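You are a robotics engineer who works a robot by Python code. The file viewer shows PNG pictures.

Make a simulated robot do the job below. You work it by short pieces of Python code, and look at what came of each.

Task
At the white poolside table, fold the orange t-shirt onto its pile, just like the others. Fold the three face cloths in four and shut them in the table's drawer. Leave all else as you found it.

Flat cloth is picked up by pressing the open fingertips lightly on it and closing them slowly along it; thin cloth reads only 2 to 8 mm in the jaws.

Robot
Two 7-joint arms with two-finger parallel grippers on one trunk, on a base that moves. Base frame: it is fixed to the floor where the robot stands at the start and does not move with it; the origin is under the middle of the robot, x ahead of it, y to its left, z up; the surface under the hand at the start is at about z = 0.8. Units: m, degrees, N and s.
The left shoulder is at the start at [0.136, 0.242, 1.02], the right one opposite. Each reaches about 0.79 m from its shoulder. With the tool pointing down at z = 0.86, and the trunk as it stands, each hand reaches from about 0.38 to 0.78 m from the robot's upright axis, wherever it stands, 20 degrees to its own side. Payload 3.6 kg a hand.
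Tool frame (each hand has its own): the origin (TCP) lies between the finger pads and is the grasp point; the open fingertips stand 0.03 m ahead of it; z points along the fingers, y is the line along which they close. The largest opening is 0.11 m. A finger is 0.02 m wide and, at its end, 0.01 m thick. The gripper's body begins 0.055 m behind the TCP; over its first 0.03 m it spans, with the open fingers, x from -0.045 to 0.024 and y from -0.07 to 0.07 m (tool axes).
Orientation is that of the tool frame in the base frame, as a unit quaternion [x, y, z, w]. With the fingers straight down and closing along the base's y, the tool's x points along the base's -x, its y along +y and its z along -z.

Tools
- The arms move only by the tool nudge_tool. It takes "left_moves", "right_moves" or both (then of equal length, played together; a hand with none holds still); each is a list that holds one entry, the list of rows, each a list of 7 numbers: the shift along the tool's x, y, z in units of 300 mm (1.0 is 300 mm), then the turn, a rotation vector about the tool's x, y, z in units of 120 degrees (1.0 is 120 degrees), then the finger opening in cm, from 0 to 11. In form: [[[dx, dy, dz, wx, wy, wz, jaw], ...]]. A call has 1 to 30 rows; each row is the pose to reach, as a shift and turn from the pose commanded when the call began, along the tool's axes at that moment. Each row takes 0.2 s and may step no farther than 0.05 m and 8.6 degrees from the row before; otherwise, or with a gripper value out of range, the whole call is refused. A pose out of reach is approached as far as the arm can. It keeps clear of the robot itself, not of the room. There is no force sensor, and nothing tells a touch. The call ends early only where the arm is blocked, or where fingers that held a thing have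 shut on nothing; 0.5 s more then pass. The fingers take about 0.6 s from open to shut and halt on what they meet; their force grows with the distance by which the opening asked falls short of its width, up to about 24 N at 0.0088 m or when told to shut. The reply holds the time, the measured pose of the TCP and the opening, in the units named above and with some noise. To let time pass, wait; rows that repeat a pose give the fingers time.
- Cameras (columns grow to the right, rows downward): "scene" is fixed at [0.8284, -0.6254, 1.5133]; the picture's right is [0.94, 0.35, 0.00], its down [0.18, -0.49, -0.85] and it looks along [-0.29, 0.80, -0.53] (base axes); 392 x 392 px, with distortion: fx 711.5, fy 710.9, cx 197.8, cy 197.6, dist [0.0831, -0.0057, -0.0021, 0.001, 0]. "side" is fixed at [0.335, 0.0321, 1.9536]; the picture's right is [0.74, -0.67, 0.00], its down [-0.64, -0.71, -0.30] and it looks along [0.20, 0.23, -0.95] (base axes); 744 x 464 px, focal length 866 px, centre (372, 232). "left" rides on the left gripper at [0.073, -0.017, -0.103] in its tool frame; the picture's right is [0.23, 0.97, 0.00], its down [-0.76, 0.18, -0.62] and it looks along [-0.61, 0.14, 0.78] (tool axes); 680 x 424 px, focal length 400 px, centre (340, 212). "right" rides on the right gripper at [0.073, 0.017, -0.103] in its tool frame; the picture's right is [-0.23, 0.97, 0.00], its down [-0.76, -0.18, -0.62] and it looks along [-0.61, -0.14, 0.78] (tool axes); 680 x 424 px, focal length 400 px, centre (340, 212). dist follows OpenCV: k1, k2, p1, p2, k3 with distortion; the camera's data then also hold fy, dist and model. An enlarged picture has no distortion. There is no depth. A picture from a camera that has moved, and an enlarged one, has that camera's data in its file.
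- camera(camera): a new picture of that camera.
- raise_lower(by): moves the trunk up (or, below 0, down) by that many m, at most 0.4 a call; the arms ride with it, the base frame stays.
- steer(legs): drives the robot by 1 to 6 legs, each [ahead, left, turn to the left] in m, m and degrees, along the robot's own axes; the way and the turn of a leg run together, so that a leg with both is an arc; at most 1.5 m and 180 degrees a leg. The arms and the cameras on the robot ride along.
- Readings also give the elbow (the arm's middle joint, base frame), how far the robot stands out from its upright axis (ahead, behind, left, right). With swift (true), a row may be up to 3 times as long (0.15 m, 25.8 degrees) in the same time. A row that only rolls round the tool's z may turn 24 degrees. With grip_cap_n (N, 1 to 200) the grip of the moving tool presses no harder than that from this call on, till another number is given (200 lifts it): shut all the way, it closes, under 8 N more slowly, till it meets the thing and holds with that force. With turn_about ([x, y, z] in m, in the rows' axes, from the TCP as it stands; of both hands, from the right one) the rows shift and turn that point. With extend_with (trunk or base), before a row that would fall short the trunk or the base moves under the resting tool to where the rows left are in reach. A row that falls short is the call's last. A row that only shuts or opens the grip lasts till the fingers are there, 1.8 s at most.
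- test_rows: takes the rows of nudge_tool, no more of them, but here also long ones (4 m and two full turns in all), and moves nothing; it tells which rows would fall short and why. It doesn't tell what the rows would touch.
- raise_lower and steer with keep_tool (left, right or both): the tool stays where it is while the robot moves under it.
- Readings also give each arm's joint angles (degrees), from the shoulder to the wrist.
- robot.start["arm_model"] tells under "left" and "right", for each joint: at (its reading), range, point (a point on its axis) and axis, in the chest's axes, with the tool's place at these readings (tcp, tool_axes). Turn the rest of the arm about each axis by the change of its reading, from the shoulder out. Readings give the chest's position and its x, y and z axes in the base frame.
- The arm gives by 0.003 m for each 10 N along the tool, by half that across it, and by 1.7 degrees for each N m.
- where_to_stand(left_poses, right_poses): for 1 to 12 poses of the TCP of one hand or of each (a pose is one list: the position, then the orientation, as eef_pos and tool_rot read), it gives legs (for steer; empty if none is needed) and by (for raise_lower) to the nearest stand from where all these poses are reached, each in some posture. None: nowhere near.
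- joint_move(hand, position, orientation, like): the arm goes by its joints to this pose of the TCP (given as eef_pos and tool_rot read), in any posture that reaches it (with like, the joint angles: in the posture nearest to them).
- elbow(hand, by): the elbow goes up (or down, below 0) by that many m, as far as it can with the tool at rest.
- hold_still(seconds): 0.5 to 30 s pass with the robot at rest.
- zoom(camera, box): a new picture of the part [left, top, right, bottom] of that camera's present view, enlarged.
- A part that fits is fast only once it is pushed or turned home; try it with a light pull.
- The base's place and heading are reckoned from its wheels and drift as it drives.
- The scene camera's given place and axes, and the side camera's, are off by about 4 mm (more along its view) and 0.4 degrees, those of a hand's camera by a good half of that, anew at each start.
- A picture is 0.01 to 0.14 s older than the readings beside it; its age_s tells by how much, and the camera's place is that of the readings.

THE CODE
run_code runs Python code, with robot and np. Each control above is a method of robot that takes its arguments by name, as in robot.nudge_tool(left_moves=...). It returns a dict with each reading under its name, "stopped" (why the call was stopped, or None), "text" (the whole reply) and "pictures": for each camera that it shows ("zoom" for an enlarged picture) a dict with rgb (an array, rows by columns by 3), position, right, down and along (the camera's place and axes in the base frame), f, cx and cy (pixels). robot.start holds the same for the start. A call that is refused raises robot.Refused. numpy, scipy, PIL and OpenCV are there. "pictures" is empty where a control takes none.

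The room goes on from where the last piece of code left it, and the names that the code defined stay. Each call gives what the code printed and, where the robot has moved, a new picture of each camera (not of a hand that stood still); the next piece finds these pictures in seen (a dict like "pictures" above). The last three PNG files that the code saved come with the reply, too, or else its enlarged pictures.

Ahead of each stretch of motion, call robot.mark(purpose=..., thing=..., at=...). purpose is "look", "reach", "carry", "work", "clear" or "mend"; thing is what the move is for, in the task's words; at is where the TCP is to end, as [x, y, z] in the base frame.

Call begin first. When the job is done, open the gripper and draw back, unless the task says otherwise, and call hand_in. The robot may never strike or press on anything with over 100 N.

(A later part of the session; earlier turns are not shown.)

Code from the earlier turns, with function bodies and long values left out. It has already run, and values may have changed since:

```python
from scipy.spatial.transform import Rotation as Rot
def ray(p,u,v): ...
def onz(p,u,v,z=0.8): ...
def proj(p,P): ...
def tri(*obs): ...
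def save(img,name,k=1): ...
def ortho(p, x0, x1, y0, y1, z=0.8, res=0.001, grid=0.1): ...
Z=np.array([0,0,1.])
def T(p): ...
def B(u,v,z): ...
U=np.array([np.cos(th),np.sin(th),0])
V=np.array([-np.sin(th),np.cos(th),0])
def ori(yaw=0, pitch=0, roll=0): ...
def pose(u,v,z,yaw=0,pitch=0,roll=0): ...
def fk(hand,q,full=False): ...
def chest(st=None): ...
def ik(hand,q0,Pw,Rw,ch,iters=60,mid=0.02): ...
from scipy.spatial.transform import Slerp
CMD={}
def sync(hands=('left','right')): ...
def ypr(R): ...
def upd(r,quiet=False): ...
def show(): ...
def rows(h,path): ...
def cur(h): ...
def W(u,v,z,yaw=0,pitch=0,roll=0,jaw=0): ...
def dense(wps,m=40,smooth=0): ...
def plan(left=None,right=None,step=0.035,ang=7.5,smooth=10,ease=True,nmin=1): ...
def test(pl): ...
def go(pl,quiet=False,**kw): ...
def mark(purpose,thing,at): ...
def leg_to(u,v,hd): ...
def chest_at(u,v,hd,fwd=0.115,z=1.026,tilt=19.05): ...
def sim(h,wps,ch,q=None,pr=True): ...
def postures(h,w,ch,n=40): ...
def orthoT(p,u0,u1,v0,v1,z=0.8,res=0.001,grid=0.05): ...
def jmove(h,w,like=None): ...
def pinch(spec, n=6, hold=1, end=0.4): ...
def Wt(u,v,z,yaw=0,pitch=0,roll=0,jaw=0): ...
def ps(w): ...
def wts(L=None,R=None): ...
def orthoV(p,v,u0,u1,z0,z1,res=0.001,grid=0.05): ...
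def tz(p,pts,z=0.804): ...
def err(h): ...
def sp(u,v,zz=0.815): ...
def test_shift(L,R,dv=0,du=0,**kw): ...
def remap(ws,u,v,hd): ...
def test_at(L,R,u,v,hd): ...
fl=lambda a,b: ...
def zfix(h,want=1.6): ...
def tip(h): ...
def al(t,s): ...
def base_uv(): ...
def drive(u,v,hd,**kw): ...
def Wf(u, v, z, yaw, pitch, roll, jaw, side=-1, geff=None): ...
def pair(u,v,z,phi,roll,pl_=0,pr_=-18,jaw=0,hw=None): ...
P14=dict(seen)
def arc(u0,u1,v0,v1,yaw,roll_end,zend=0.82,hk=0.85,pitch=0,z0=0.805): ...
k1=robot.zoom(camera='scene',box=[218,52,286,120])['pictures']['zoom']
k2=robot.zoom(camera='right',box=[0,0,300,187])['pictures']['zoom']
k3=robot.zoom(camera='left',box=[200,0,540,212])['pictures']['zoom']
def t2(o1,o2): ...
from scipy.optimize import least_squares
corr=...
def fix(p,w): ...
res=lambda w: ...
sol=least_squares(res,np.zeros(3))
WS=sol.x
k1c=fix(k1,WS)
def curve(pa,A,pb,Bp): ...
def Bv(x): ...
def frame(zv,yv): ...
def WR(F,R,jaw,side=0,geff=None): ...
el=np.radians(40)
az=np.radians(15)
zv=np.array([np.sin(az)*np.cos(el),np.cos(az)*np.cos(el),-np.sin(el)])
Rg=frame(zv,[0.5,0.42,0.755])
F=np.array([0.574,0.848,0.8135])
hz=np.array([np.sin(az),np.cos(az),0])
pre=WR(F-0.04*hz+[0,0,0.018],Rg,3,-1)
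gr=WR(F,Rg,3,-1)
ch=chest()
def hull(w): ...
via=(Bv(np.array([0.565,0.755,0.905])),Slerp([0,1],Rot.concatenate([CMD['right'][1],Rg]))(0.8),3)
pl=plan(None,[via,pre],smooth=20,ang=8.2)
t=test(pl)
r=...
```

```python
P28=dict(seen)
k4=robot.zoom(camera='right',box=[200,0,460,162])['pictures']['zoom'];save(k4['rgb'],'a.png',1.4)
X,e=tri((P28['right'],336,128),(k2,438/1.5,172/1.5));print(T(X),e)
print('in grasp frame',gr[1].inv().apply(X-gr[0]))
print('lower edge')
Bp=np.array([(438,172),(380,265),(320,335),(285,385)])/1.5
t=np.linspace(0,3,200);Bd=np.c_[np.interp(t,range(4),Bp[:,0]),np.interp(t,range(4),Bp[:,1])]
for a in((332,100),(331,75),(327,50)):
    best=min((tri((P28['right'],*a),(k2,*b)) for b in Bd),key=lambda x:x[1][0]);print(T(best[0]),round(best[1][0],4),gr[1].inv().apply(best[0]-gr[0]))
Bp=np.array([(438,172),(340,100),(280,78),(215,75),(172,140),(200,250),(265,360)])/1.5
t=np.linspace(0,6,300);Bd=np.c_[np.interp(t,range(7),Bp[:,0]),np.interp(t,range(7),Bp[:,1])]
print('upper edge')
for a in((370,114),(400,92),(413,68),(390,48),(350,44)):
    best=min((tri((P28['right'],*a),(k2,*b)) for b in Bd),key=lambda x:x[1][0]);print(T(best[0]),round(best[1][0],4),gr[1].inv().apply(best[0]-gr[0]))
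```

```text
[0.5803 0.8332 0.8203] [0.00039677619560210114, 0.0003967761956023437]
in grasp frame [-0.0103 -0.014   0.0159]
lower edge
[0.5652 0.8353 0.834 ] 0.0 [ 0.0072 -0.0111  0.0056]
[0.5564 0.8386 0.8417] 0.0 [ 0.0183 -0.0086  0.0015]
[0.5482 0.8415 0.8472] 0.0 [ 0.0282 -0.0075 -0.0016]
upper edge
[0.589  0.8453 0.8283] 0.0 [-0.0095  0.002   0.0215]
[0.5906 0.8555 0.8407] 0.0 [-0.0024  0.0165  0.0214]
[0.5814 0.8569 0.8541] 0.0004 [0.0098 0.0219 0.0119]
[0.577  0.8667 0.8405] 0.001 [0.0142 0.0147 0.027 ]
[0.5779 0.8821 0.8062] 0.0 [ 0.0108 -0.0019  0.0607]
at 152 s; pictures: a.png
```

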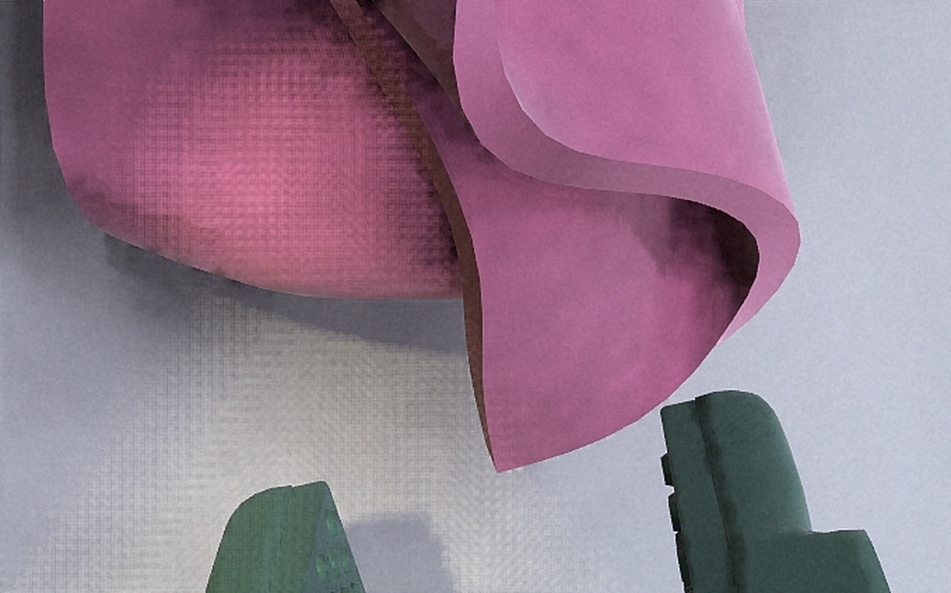

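```python
F=np.array([0.5745,0.849,0.8130])
pl=plan(None,[WR(F-0.026*hz+[0,0,0.001],Rg,2.2,-1),WR(F,Rg,2.0,-1)],step=0.012,smooth=10)
r=go(pl,True)
mark('work','pink face cloth',WR(F,Rg,0,-1,0.4)[0])
r=go({'right':[WR(F,Rg,j,-1,max(j,0.4)) for j in(1.3,0.6,0)]})
k=robot.zoom(camera='right',box=[200,20,460,200])
```

```text
left uvz [0.5288 0.9202 0.9792] ypr [-90.   -0.1  -0.1] gap 0.0403 err [-1.2  0.2 -0.8] q [134.8, 58.4, -91.7, 119.3, 156.4, -125.9, 19.2]
right uvz [0.5683 0.8283 0.8342] ypr [-29.6 -16.5 -48. ] gap 0.0 err [-1.3  0.5  0.5] q [105.0, 9.2, -97.9, 100.4, -126.1, 40.5, -52.0]
base uv [0.0621 0.6807] hd -1.9 chest [0.1791 0.677  1.0289] t 155.0
at 155 s; pictures: scene, right, side, 270_zoom.png
```

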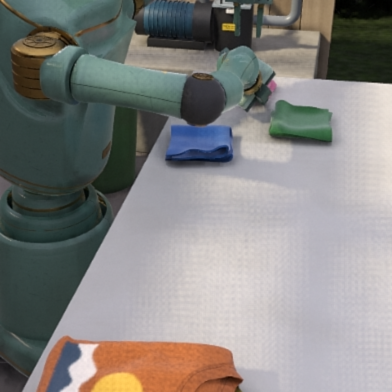

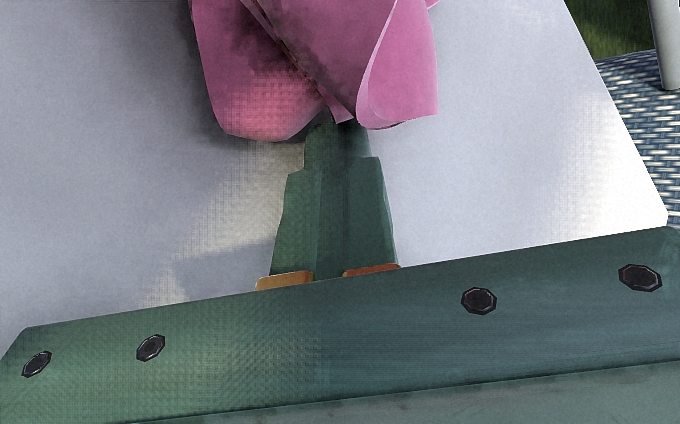

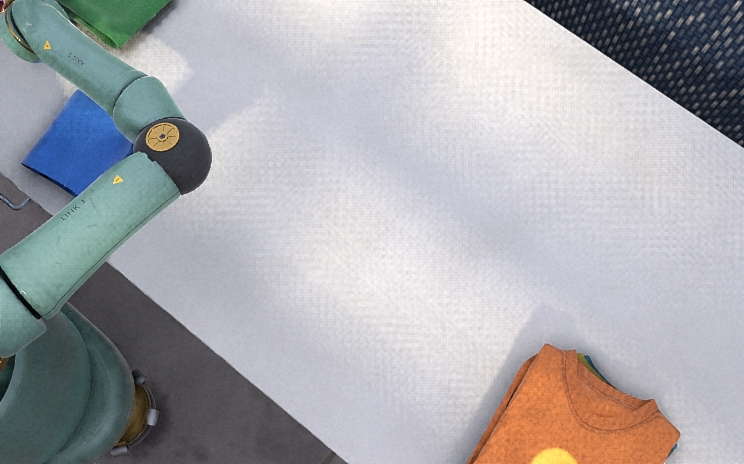

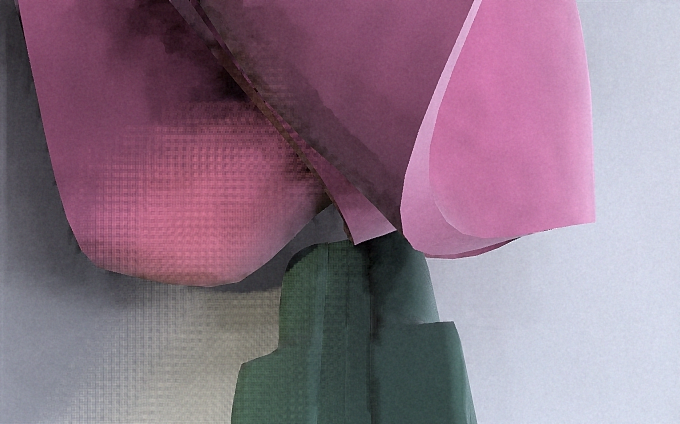

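```python
P29=dict(seen)
pl_=robot.camera(camera='left')['pictures']['left'];save(pl_['rgb'],'a.png',1.5)
kk=robot.zoom(camera='right',box=[160,0,480,200])['pictures']['zoom'];save(kk['rgb'],'b.png',1.4)
kk2=robot.zoom(camera='scene',box=[218,42,296,120])['pictures']['zoom'];save(kk2['rgb'],'c.png',1.5)
```

```text
at 155 s; pictures: a.png, b.png, c.png
```

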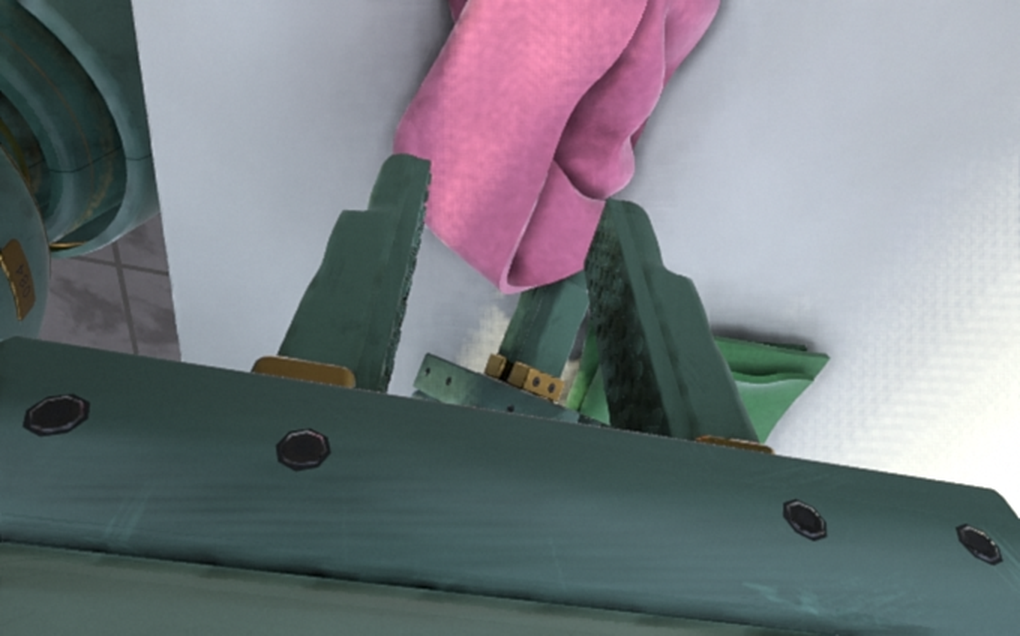

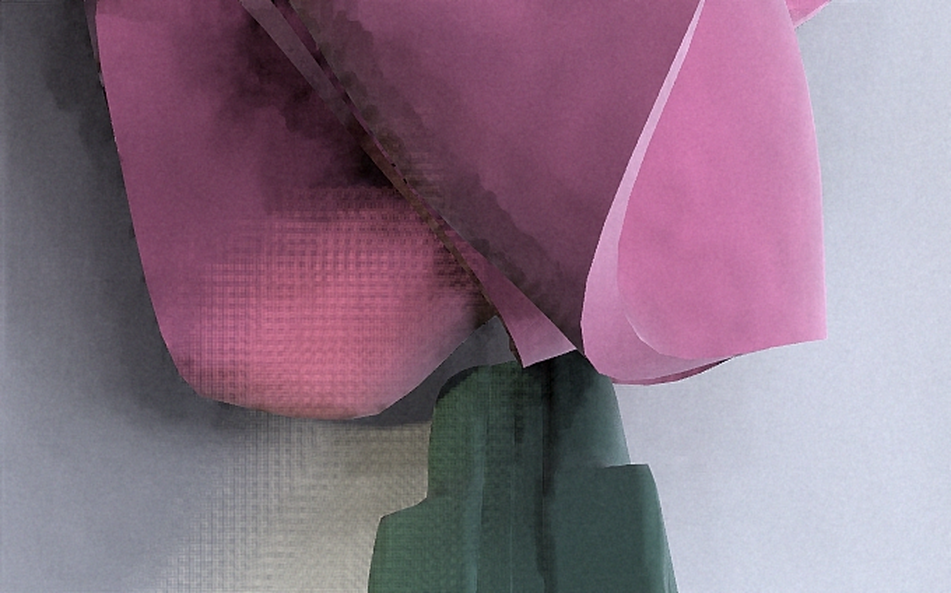

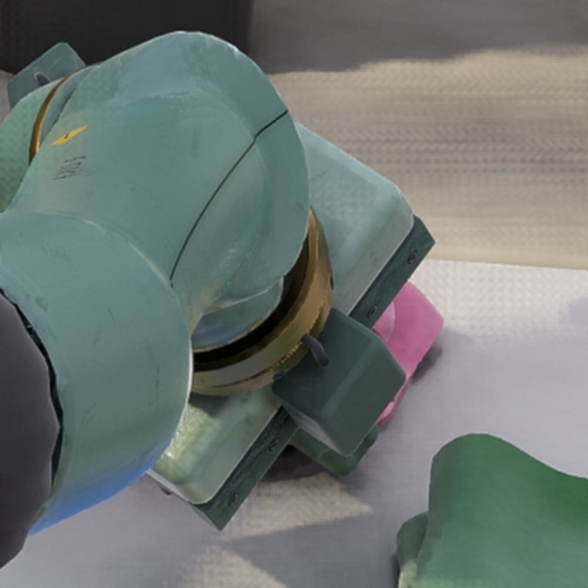

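```python
mark('mend','pink face cloth',WR(F-0.03*hz,Rg,5,-1)[0])
r=go(plan(None,[WR(F-0.018*hz+[0,0,0.001],Rg,0,-1,0.4),WR(F-0.033*hz+[0,0,0.003],Rg,5,-1)],step=0.015,smooth=8))
k5=robot.zoom(camera='right',box=[180,0,500,200])['pictures']['zoom'];save(k5['rgb'],'a.png',1.4)
```

```text
left uvz [0.5287 0.9201 0.9792] ypr [-90.   -0.1  -0.1] gap 0.0403 err [-1.3  0.1 -0.8] q [134.8, 58.4, -91.7, 119.3, 156.4, -125.9, 19.2]
right uvz [0.5722 0.8066 0.8542] ypr [-29.6 -16.6 -48.1] gap 0.05 err [-0.7 -0.3  1.2] q [107.4, 13.2, -96.9, 103.6, -122.2, 41.1, -54.6]
base uv [0.0621 0.6806] hd -1.9 chest [0.179  0.6771 1.0289] t 156.2
at 156 s; pictures: scene, right, side, a.png
```

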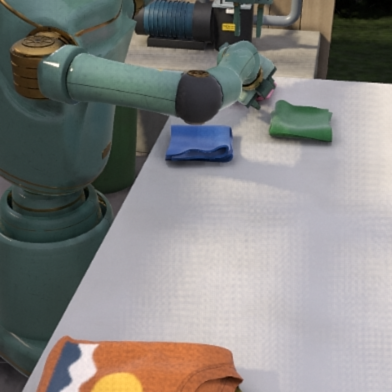

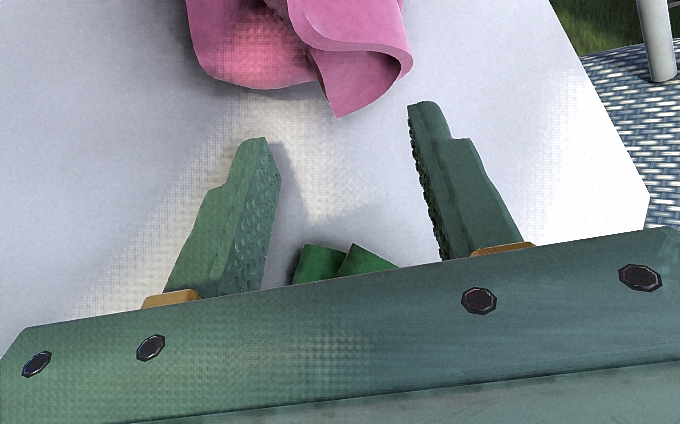

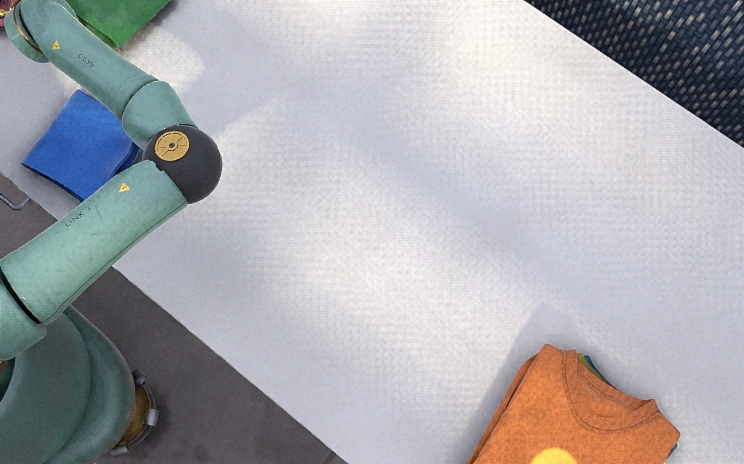

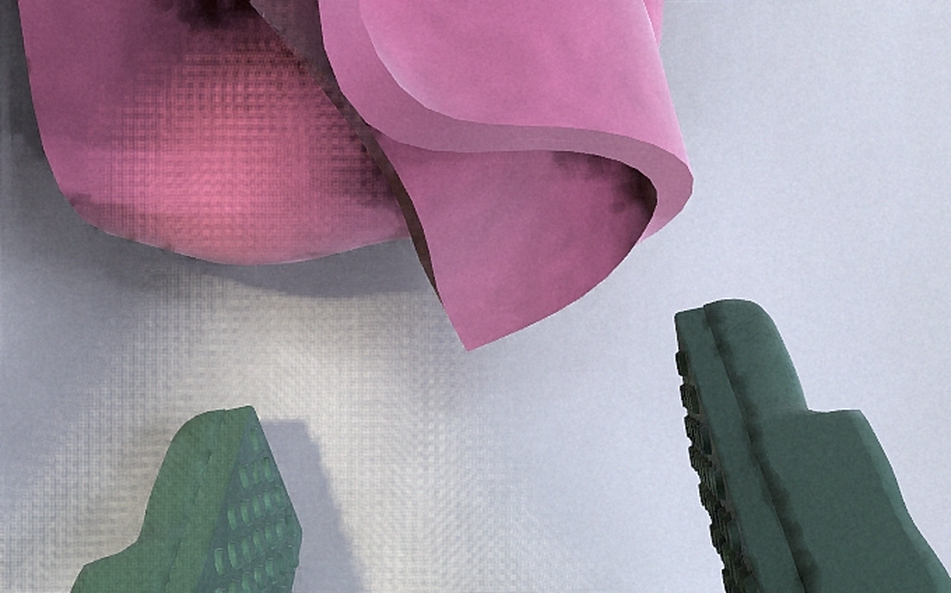

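```python
P30=dict(seen)
for zz in(0.815,0.82,0.825): print('corner',T(onz(k5,467/1.4,350/1.4,zz)))
for a in((410,240),(340,255),(260,264),(150,245)): print('lobe',T(onz(k5,a[0]/1.4,a[1]/1.4,0.81)))
print('wall',T(onz(k5,690/1.4,185/1.4,0.842)),'roof',T(onz(k5,560/1.4,140/1.4,0.856)),T(onz(k5,430/1.4,135/1.4,0.853)))
ks=robot.zoom(camera='side',box=[0,0,96,60])['pictures']['zoom'];save(ks['rgb'],'a.png')
kk2=robot.zoom(camera='scene',box=[228,55,296,123])['pictures']['zoom'];save(kk2['rgb'],'b.png',1.5)
```

```text
corner [0.5845 0.8487 0.815 ]
corner [0.5814 0.8459 0.82  ]
corner [0.5783 0.8432 0.825 ]
lobe [0.5714 0.8596 0.81  ]
lobe [0.5626 0.8506 0.81  ]
lobe [0.5528 0.8421 0.81  ]
lobe [0.5391 0.8352 0.81  ]
wall [0.5905 0.875  0.842 ] roof [0.5599 0.8531 0.856 ] [0.5472 0.8444 0.853 ]
at 157 s; pictures: a.png, b.png
```

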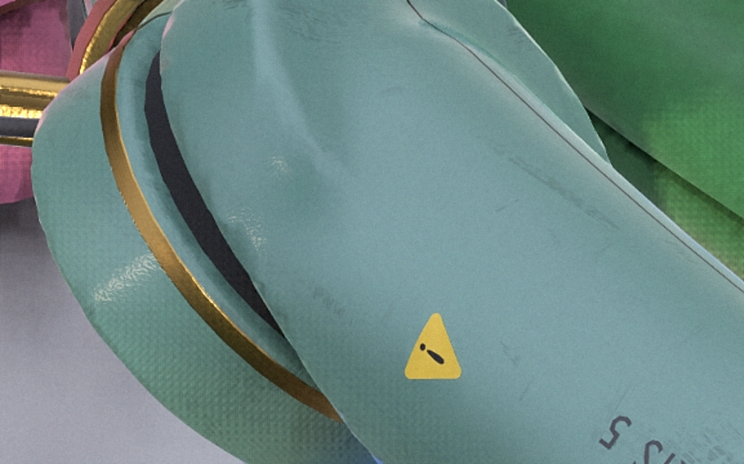

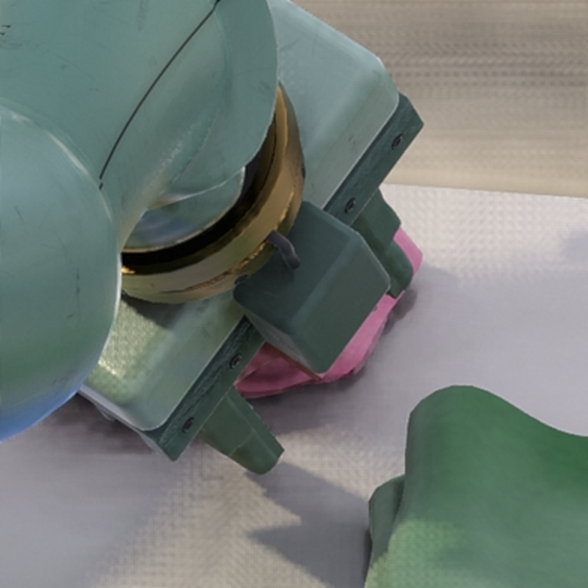

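```python
X,e=tri((fix(kk2,WS),325/1.5,381/1.5),(k5,467/1.4,350/1.4));c_=T(X);print(c_,e)
Cp=np.array([c_[0]+0.001,c_[1]+0.031])
wp=[Wf(Cp[0]-0.004,Cp[1]-0.004,0.878,-8,-8,-25,5,side=1),Wf(Cp[0],Cp[1],0.862,0,-5,-12,4.6,side=1),Wf(Cp[0],Cp[1],0.815,0,-5,-10,4.6,side=1)]
pl=plan(None,wp,step=0.018,smooth=8)
t=test(pl)
if 'short' not in t['text'] and abs(c_[1]-0.846)<0.008 and abs(c_[0]-0.581)<0.008:
    mark('mend','pink face cloth',wp[-1][0]);r=go(pl)
    k=robot.zoom(camera='right',box=[180,20,500,220])
```

```text
[0.5844 0.8484 0.8166] [0.0008646058207329183, 0.0008646058207331655]
n 11 every row is in reach
left uvz [0.5288 0.9203 0.9792] ypr [-90.   -0.1  -0.1] gap 0.0403 err [-1.2  0.3 -0.8] q [134.8, 58.4, -91.7, 119.3, 156.4, -125.9, 19.2]
right uvz [0.5872 0.8516 0.8413] ypr [  0.   -5.2 -10. ] gap 0.0468 err [-0.5  0.1  0.8] q [119.4, -21.2, -106.7, 52.0, -85.8, 86.9, -139.1]
base uv [0.0621 0.6807] hd -1.9 chest [0.1791 0.6771 1.0289] t 159.3
at 159 s; pictures: scene, right, side, 282_zoom.png
```

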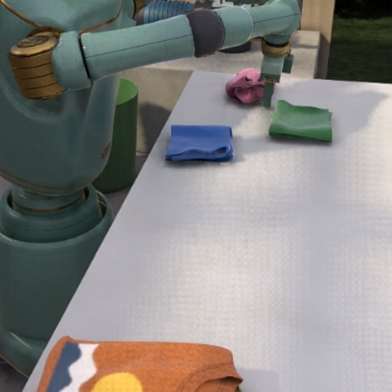

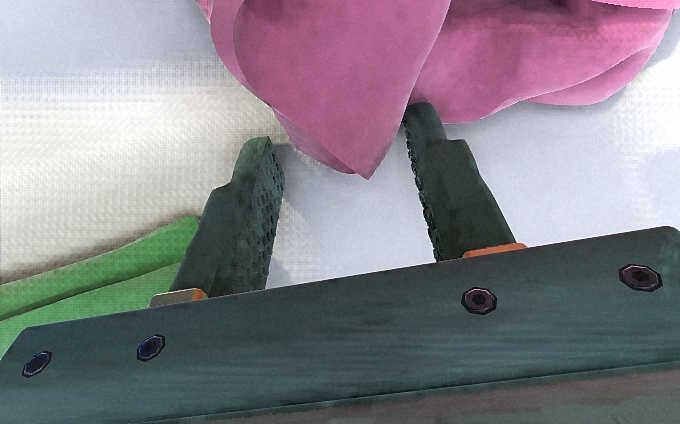

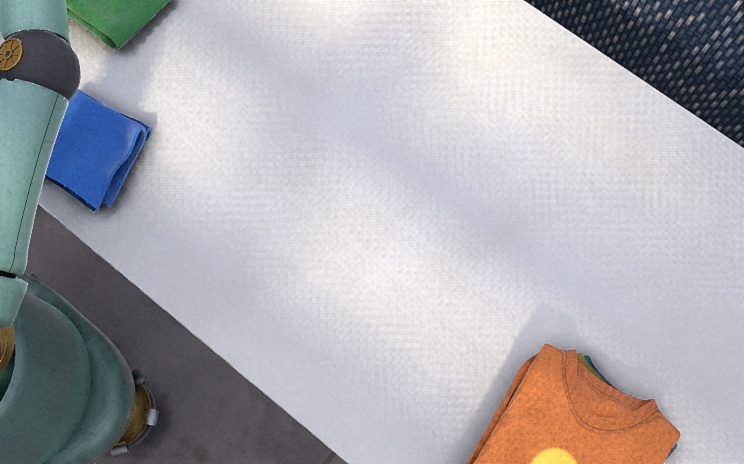

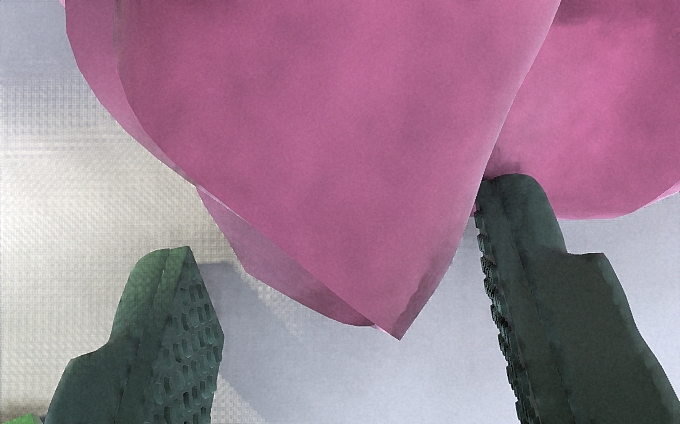

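```python
kk2=robot.zoom(camera='scene',box=[222,50,292,120])['pictures']['zoom'];save(kk2['rgb'],'a.png',2)
pl_=robot.zoom(camera='left',box=[240,40,560,240])['pictures']['zoom'];save(pl_['rgb'],'b.png',1.3)
```

```text
at 160 s; pictures: a.png, b.png
```

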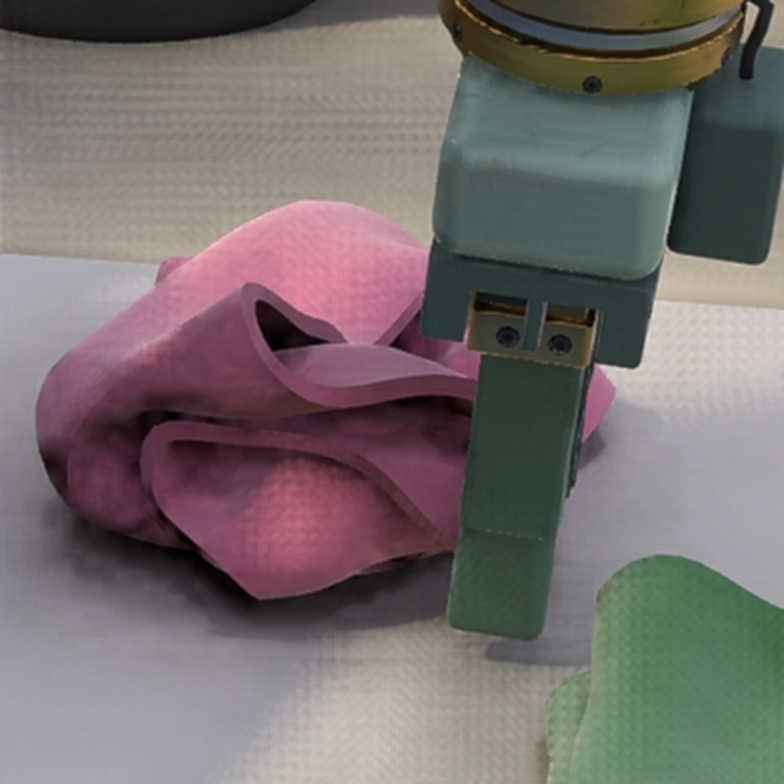

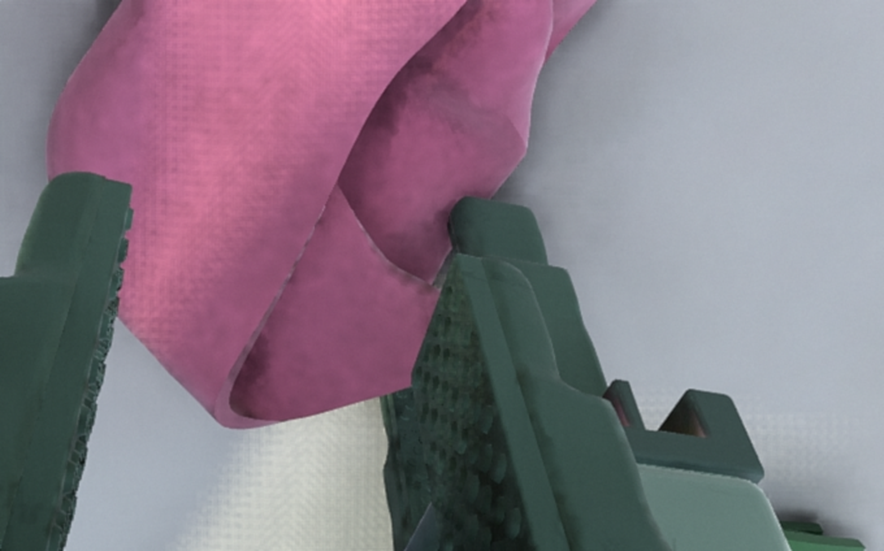

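```python
seq=[(3.8,0.002),(3.0,0.004),(2.2,0.006),(1.3,0.008),(0.6,0.009),(0,0.0095)]
pl={'right':[Wf(Cp[0]-0.002,Cp[1]-d,0.8135,0,-5,-10,j,side=1,geff=max(j,0.7)) for j,d in seq]}
mark('work','pink face cloth',pl['right'][-1][0]);r=go(pl)
k=robot.zoom(camera='right',box=[180,20,500,220])
```

```text
left uvz [0.5288 0.9201 0.9792] ypr [-90.   -0.1  -0.1] gap 0.0403 err [-1.2  0.1 -0.8] q [134.8, 58.4, -91.7, 119.3, 156.4, -125.9, 19.2]
right uvz [0.5849 0.8624 0.8438] ypr [  0.2  -5.  -10.1] gap 0.0076 err [-1.   1.3  1.5] q [119.4, -23.4, -106.7, 49.2, -85.7, 87.6, -139.7]
base uv [0.0621 0.6807] hd -1.9 chest [0.179  0.6771 1.029 ] t 161.2
at 161 s; pictures: scene, right, side, 287_zoom.png
```

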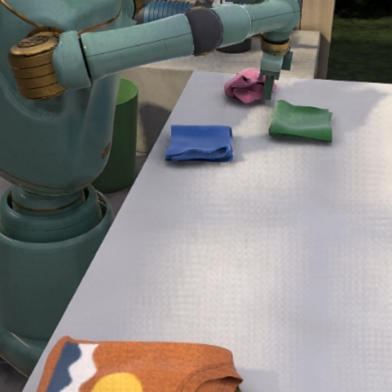

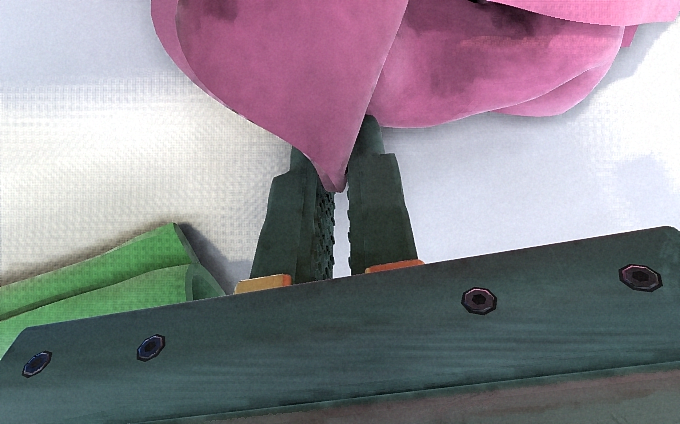

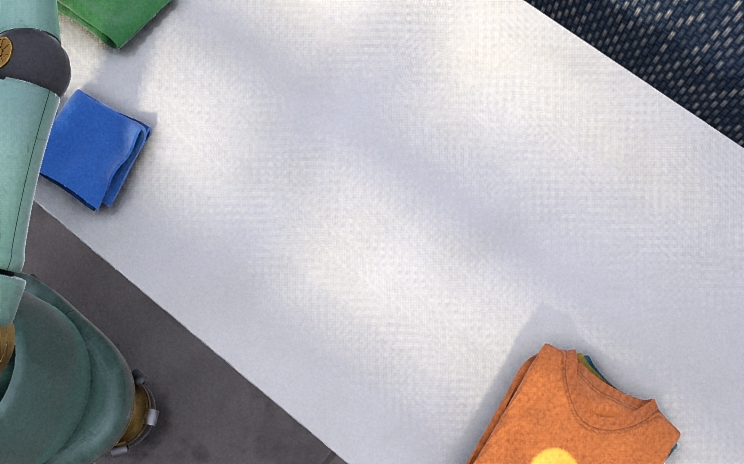

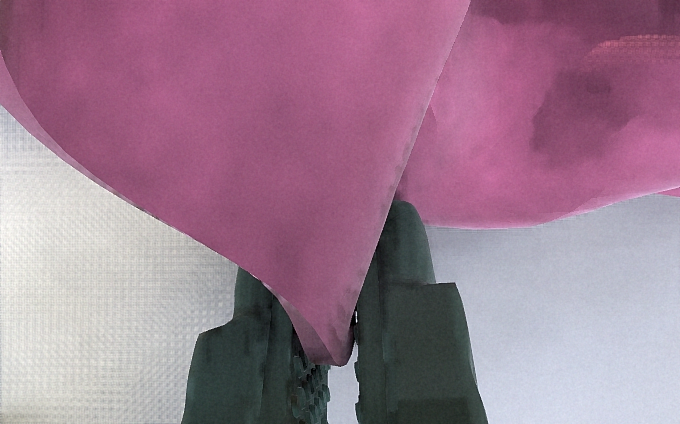

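```python
R_=[Wt(0.575,0.865,0.87,-10,0,-18),Wt(0.555,0.865,1.0,-30,0,-35),Wt(0.55,0.85,1.15,-45,0,-47),Wt(0.555,0.79,1.225,-62,0,-50),Wt(0.57,0.62,1.23,-90,0,-50)]
L=[Wt(0.52,1.0,0.97,-90,0,0,4),Wt(0.50,1.06,1.0,-90,5,-10,5),Wt(0.50,1.07,1.02,-90,15,-20,5),Wt(0.50,1.04,1.03,-90,25,-25,5),Wt(0.50,0.92,1.03,-90,35,-30,5)]
pl=plan(L,R_,step=0.035,smooth=20)
t=test(pl)
if 'short' not in t['text']:
    mark('carry','pink face cloth',R_[-1][0]);r=go(pl)
```

```text
n 18 every row is in reach
left uvz [0.4836 0.9353 1.0506] ypr [-89.9  35.  -29.9] gap 0.0504 err [-1.4  0.4 -0.7] q [152.4, 90.3, -91.2, 138.3, 139.6, -86.9, 2.5]
right uvz [0.5459 0.6198 1.2498] ypr [-89.8   0.2 -50.4] gap 0.0029 err [-1.2 -0.2  0.5] q [160.5, 19.4, -79.7, 95.5, -129.9, 122.9, -57.6]
base uv [0.0621 0.6807] hd -1.9 chest [0.1788 0.6771 1.0289] t 165.4
at 165 s; pictures: scene, right, left, side
```

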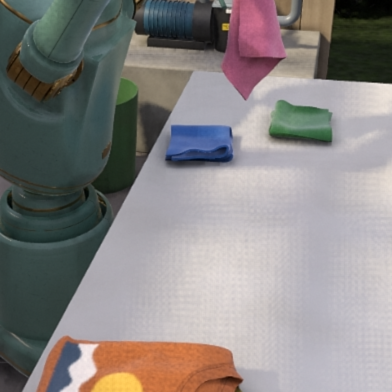

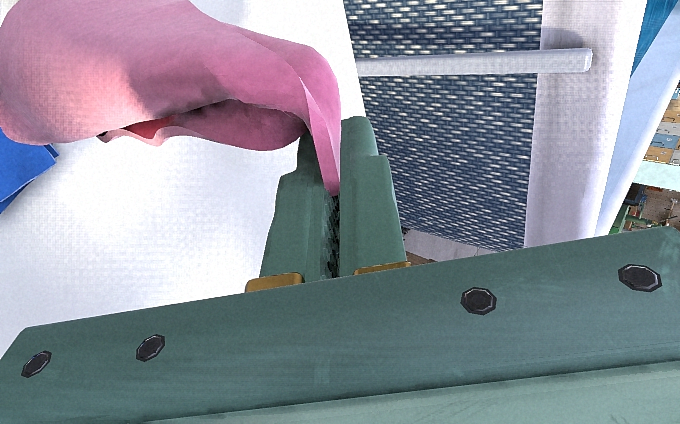

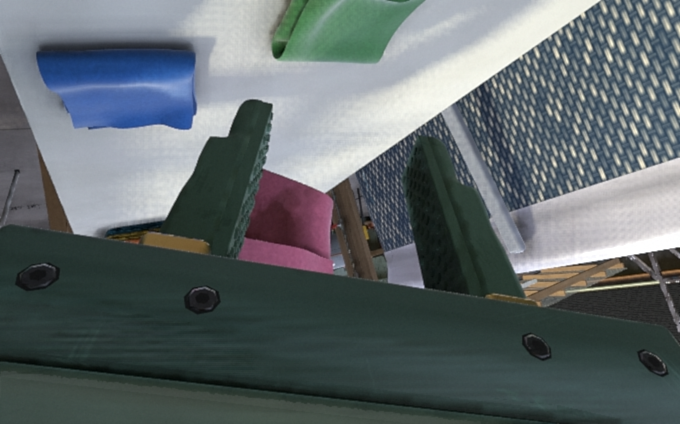

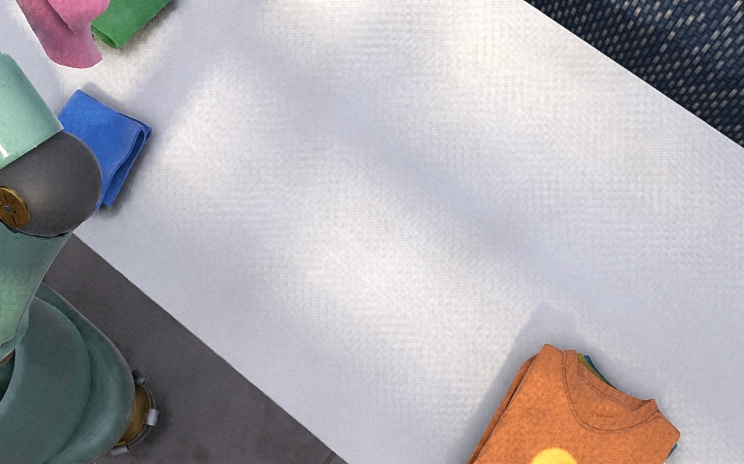

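```python
mark('carry','pink face cloth',B(0.5,0.22,1.25))
r=drive(0.02,0.27,0)
```

```text
left uvz [0.4341 0.5342 1.0511] ypr [-88.   35.1 -29.9] gap 0.0504 err [0. 0. 0.] q [152.4, 90.3, -91.1, 138.2, 139.7, -86.9, 2.5]
right uvz [0.5076 0.2213 1.2501] ypr [-87.7  -0.2 -50.2] gap 0.0029 err [0. 0. 0.] q [160.3, 19.4, -79.6, 95.4, -129.7, 122.7, -57.4]
base uv [0.0231 0.2627] hd 0.0 chest [0.1387 0.2657 1.0288] t 168.5
at 168 s; pictures: scene, right, left, side
```

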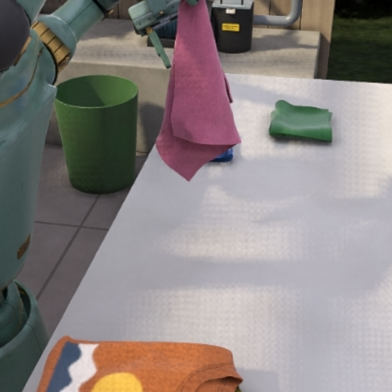

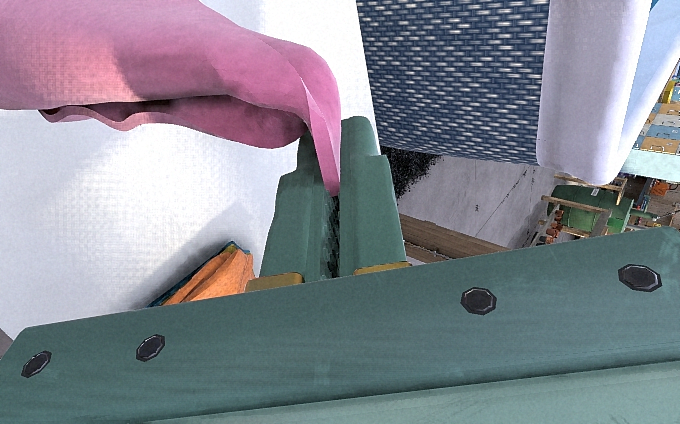

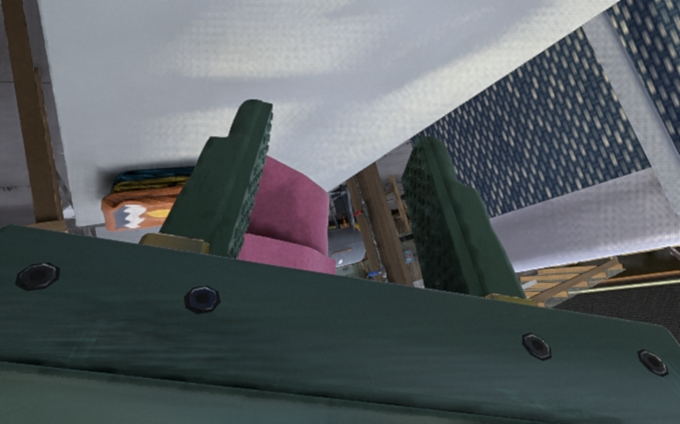

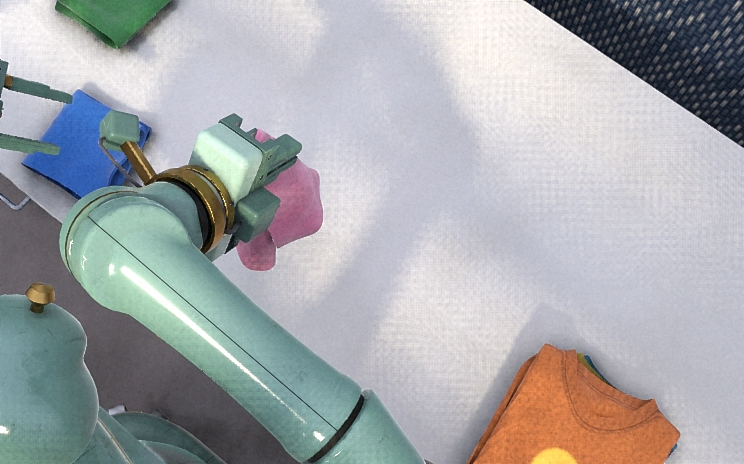

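```python
P31=dict(seen)
m1=robot.zoom(camera='scene',box=[105,0,295,190])['pictures']['zoom'];save(m1['rgb'],'a.png',2.2)
m2=robot.zoom(camera='side',box=[170,110,390,280])['pictures']['zoom'];save(m2['rgb'],'b.png',1.3)
m3=robot.zoom(camera='right',box=[0,0,380,237])['pictures']['zoom'];save(m3['rgb'],'c.png',1.4)
```

```text
at 172 s; pictures: a.png, b.png, c.png
```

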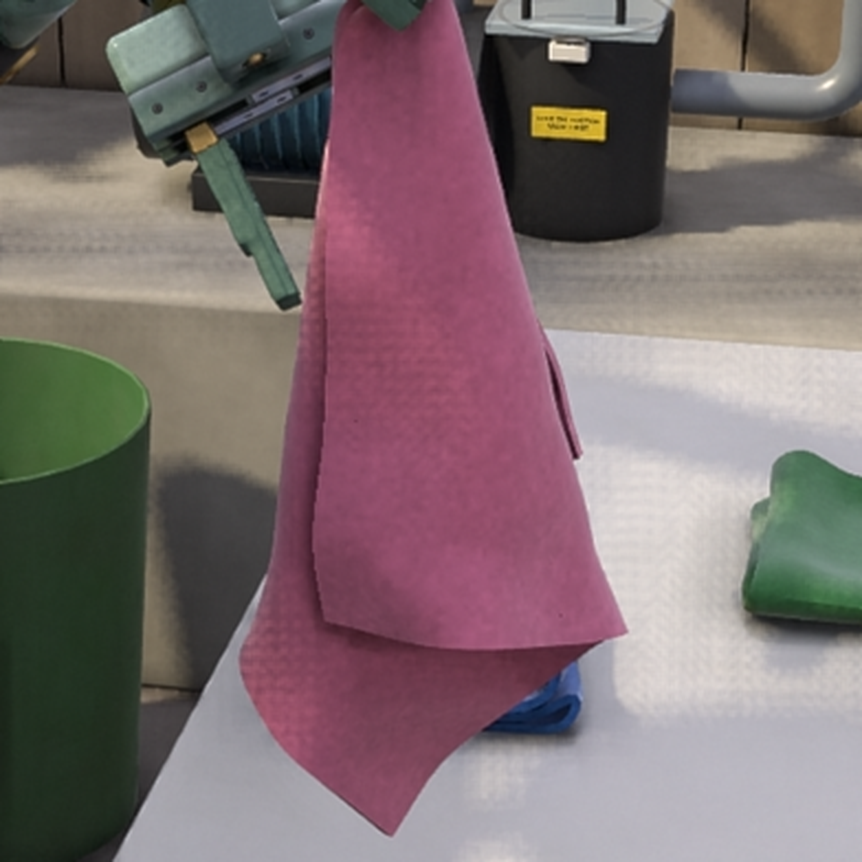

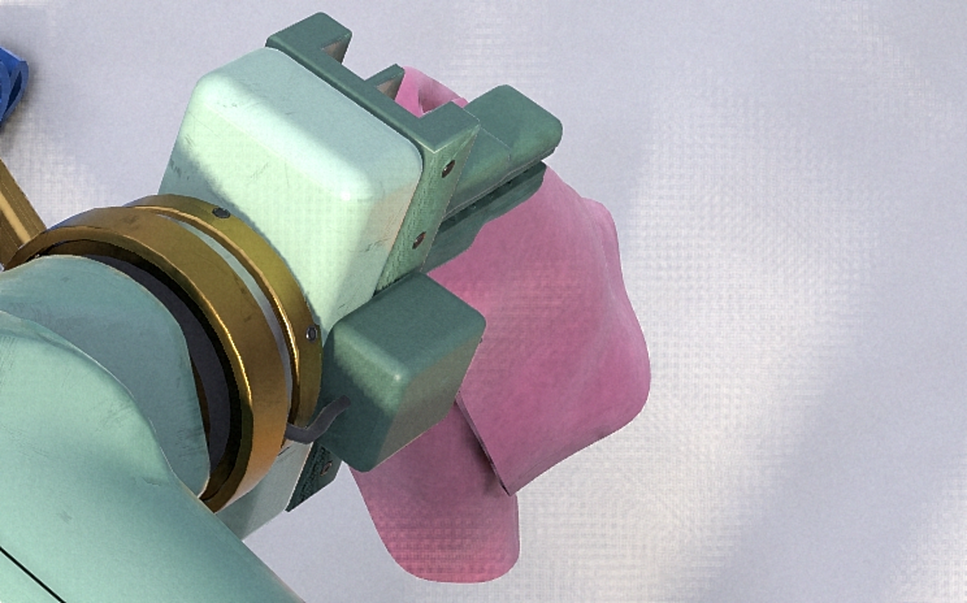

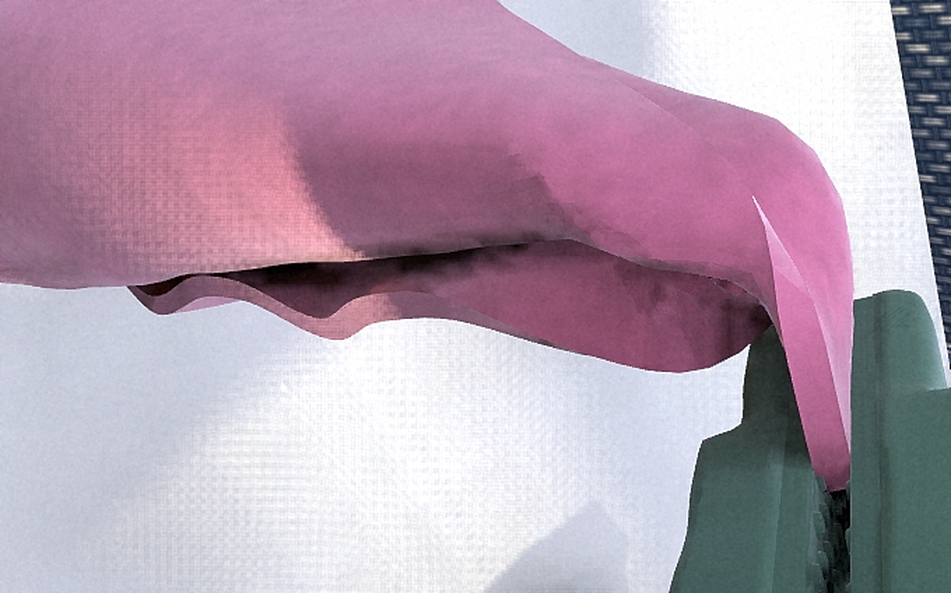

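```python
m1c=fix(m1,WS)
print('B',*t2((m1c,325/2.2,622/2.2),(m2,510/1.3,494/1.3)))
for a in((405,68),(420,85),(435,110),(465,102),(398,100)): print('A?',a,*t2((m1c,580/2.2,458/2.2),(m2,a[0]/1.3,a[1]/1.3)))
print('fold+u',*t2((m1c,627/2.2,632/2.2),(m2,648/1.3,385/1.3)))
print('fold-u',*t2((m1c,240/2.2,662/2.2),(m2,470/1.3,580/1.3)))
print(tip('right'))
m4=robot.zoom(camera='side',box=[230,110,310,160])['pictures']['zoom'];save(m4['rgb'],'a.png')
m5=robot.zoom(camera='left',box=[200,130,420,290])['pictures']['zoom'];save(m5['rgb'],'b.png')
m6=robot.zoom(camera='scene',box=[195,50,265,120])['pictures']['zoom'];save(m6['rgb'],'c.png',1.5)
```

```text
B [0.4968 0.2285 1.0106] [0.0024 0.0024]
A? (405, 68) [0.5759 0.3415 1.0316] [0.0043 0.0043]
A? (420, 85) [0.5754 0.3333 1.0344] [0.0026 0.0026]
A? (435, 110) [0.5739 0.3238 1.0373] [0.0003 0.0003]
A? (465, 102) [0.5778 0.315  1.0426] [0.0026 0.0026]
A? (398, 100) [0.5714 0.3384 1.0306] [0.0009 0.0009]
fold+u [0.5783 0.226  1.0073] [0.0273 0.0273]
fold-u [0.4683 0.2235 0.9954] [0.0014 0.0014]
[0.5306 0.2223 1.2309]
at 175 s; pictures: a.png, b.png, c.png
```

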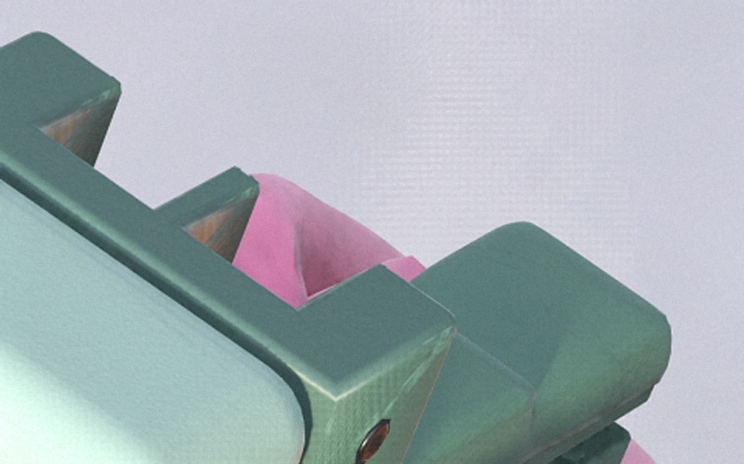

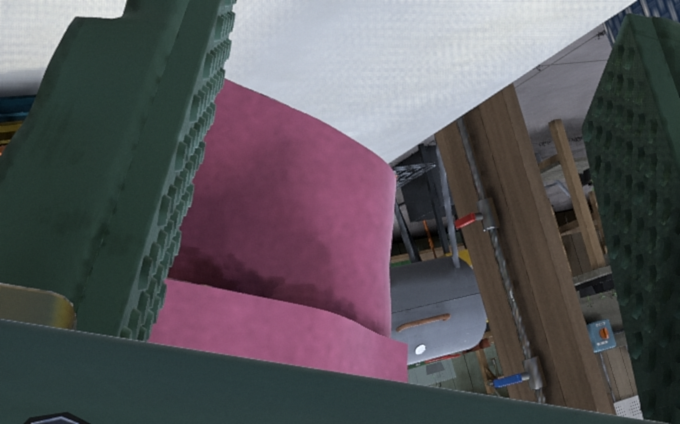

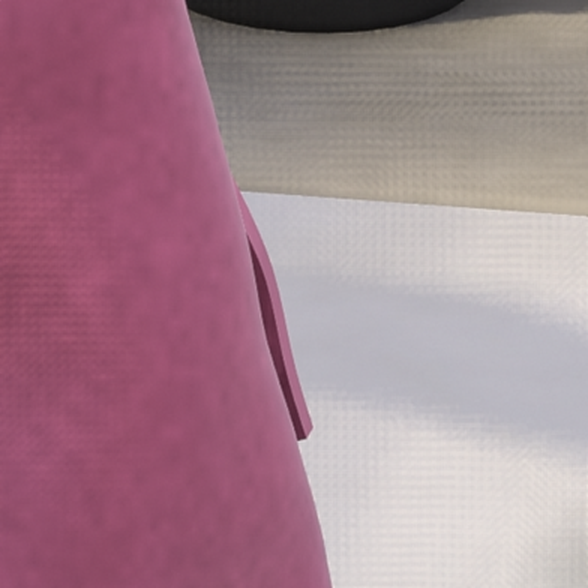

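```python
print('A',*t2((fix(m6,WS),305/1.5,437/1.5),(m4,412,258)))
o,d=ray(m1c,393/2.2,836/2.2);o,d=T(o),T(d);print('D',o+d*(0.25-o[1])/d[1])
R_=[Wt(0.68,0.20,1.17,-90,0,-50),Wt(0.70,0.195,1.125,-90,0,-50),Wt(0.665,0.19,1.07,-90,0,-47),Wt(0.585,0.185,0.975,-90,0,-40),Wt(0.515,0.18,0.90,-90,0,-30),Wt(0.46,0.175,0.855,-90,0,-22)]
L=[Wt(0.48,0.54,1.02,-88,30,-25,5),Wt(0.50,0.54,1.01,-88,26,-22,5),Wt(0.52,0.535,1.0,-86,20,-18,5),Wt(0.55,0.52,0.98,-84,14,-12,5),Wt(0.57,0.50,0.96,-82,8,-6,5),Wt(0.59,0.48,0.95,-80,0,0,5)]
pl=plan(L,R_,step=0.03,smooth=20)
t=test(pl)
if 'short' not in t['text']:
    mark('work','pink face cloth',R_[-1][0]);r=go(pl)
```

```text
A [0.5769 0.3158 1.0415] [0.0044 0.0044]
D [0.5182 0.25   0.9154]
n 20 every row is in reach
left uvz [0.5903 0.4795 0.9802] ypr [-79.8  -0.1   0.1] gap 0.0504 err [ 0.3 -0.5  0.2] q [139.7, 38.9, -107.7, 92.2, 150.4, -112.3, 6.8]
right uvz [0.4481 0.1748 0.8823] ypr [-90.1  -0.1 -21.8] gap 0.0029 err [-0.7 -0.2 -0.5] q [118.1, 30.2, -90.2, 138.3, -140.1, 114.8, -20.2]
base uv [0.0231 0.2627] hd 0.0 chest [0.1385 0.2652 1.0297] t 179.1
at 179 s; pictures: scene, right, left, side
```

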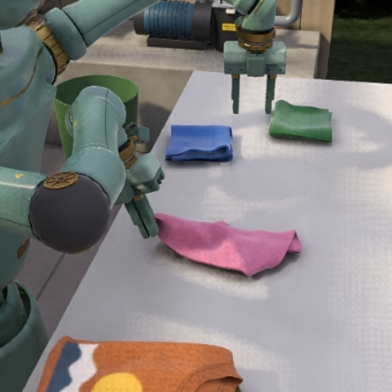

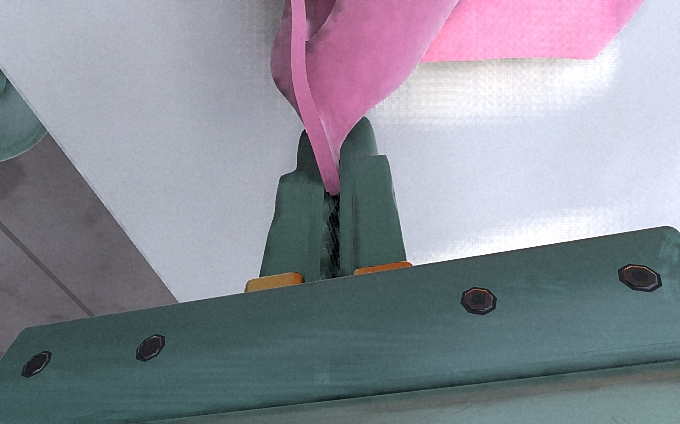

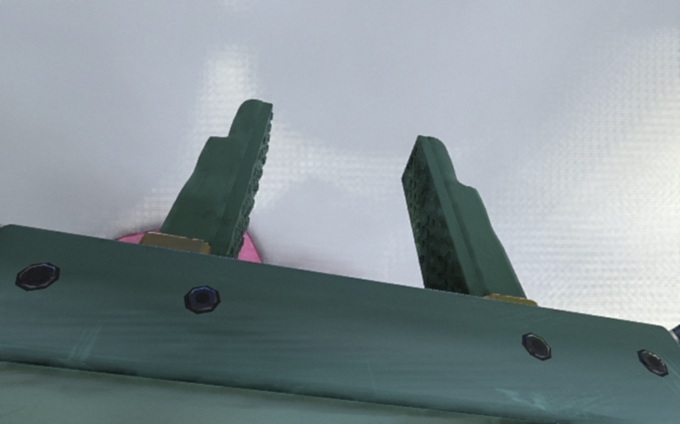

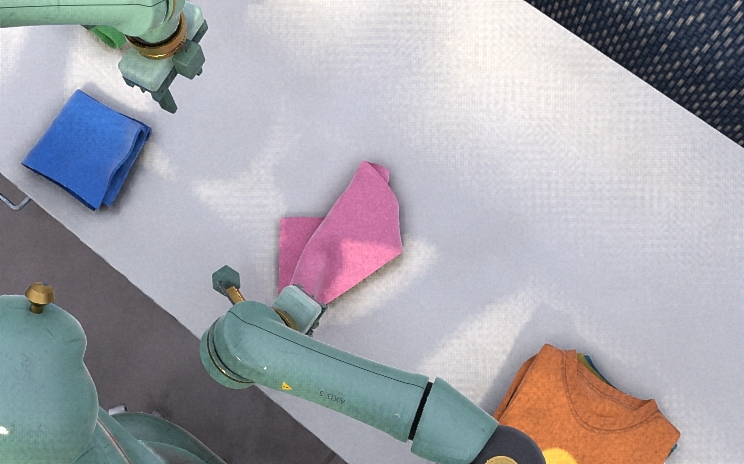

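```python
P32=dict(seen)
n1=robot.zoom(camera='side',box=[210,140,470,330])['pictures']['zoom'];save(orthoT(n1,0.42,0.76,0.05,0.42,0.808,0.0004,0.02),'a.png')
n2=robot.zoom(camera='scene',box=[140,160,310,330])['pictures']['zoom'];save(n2['rgb'],'b.png',2.2)
n3=robot.zoom(camera='right',box=[230,0,680,280])['pictures']['zoom'];save(n3['rgb'],'c.png',1.3)
```

```text
at 179 s; pictures: a.png, b.png, c.png
```

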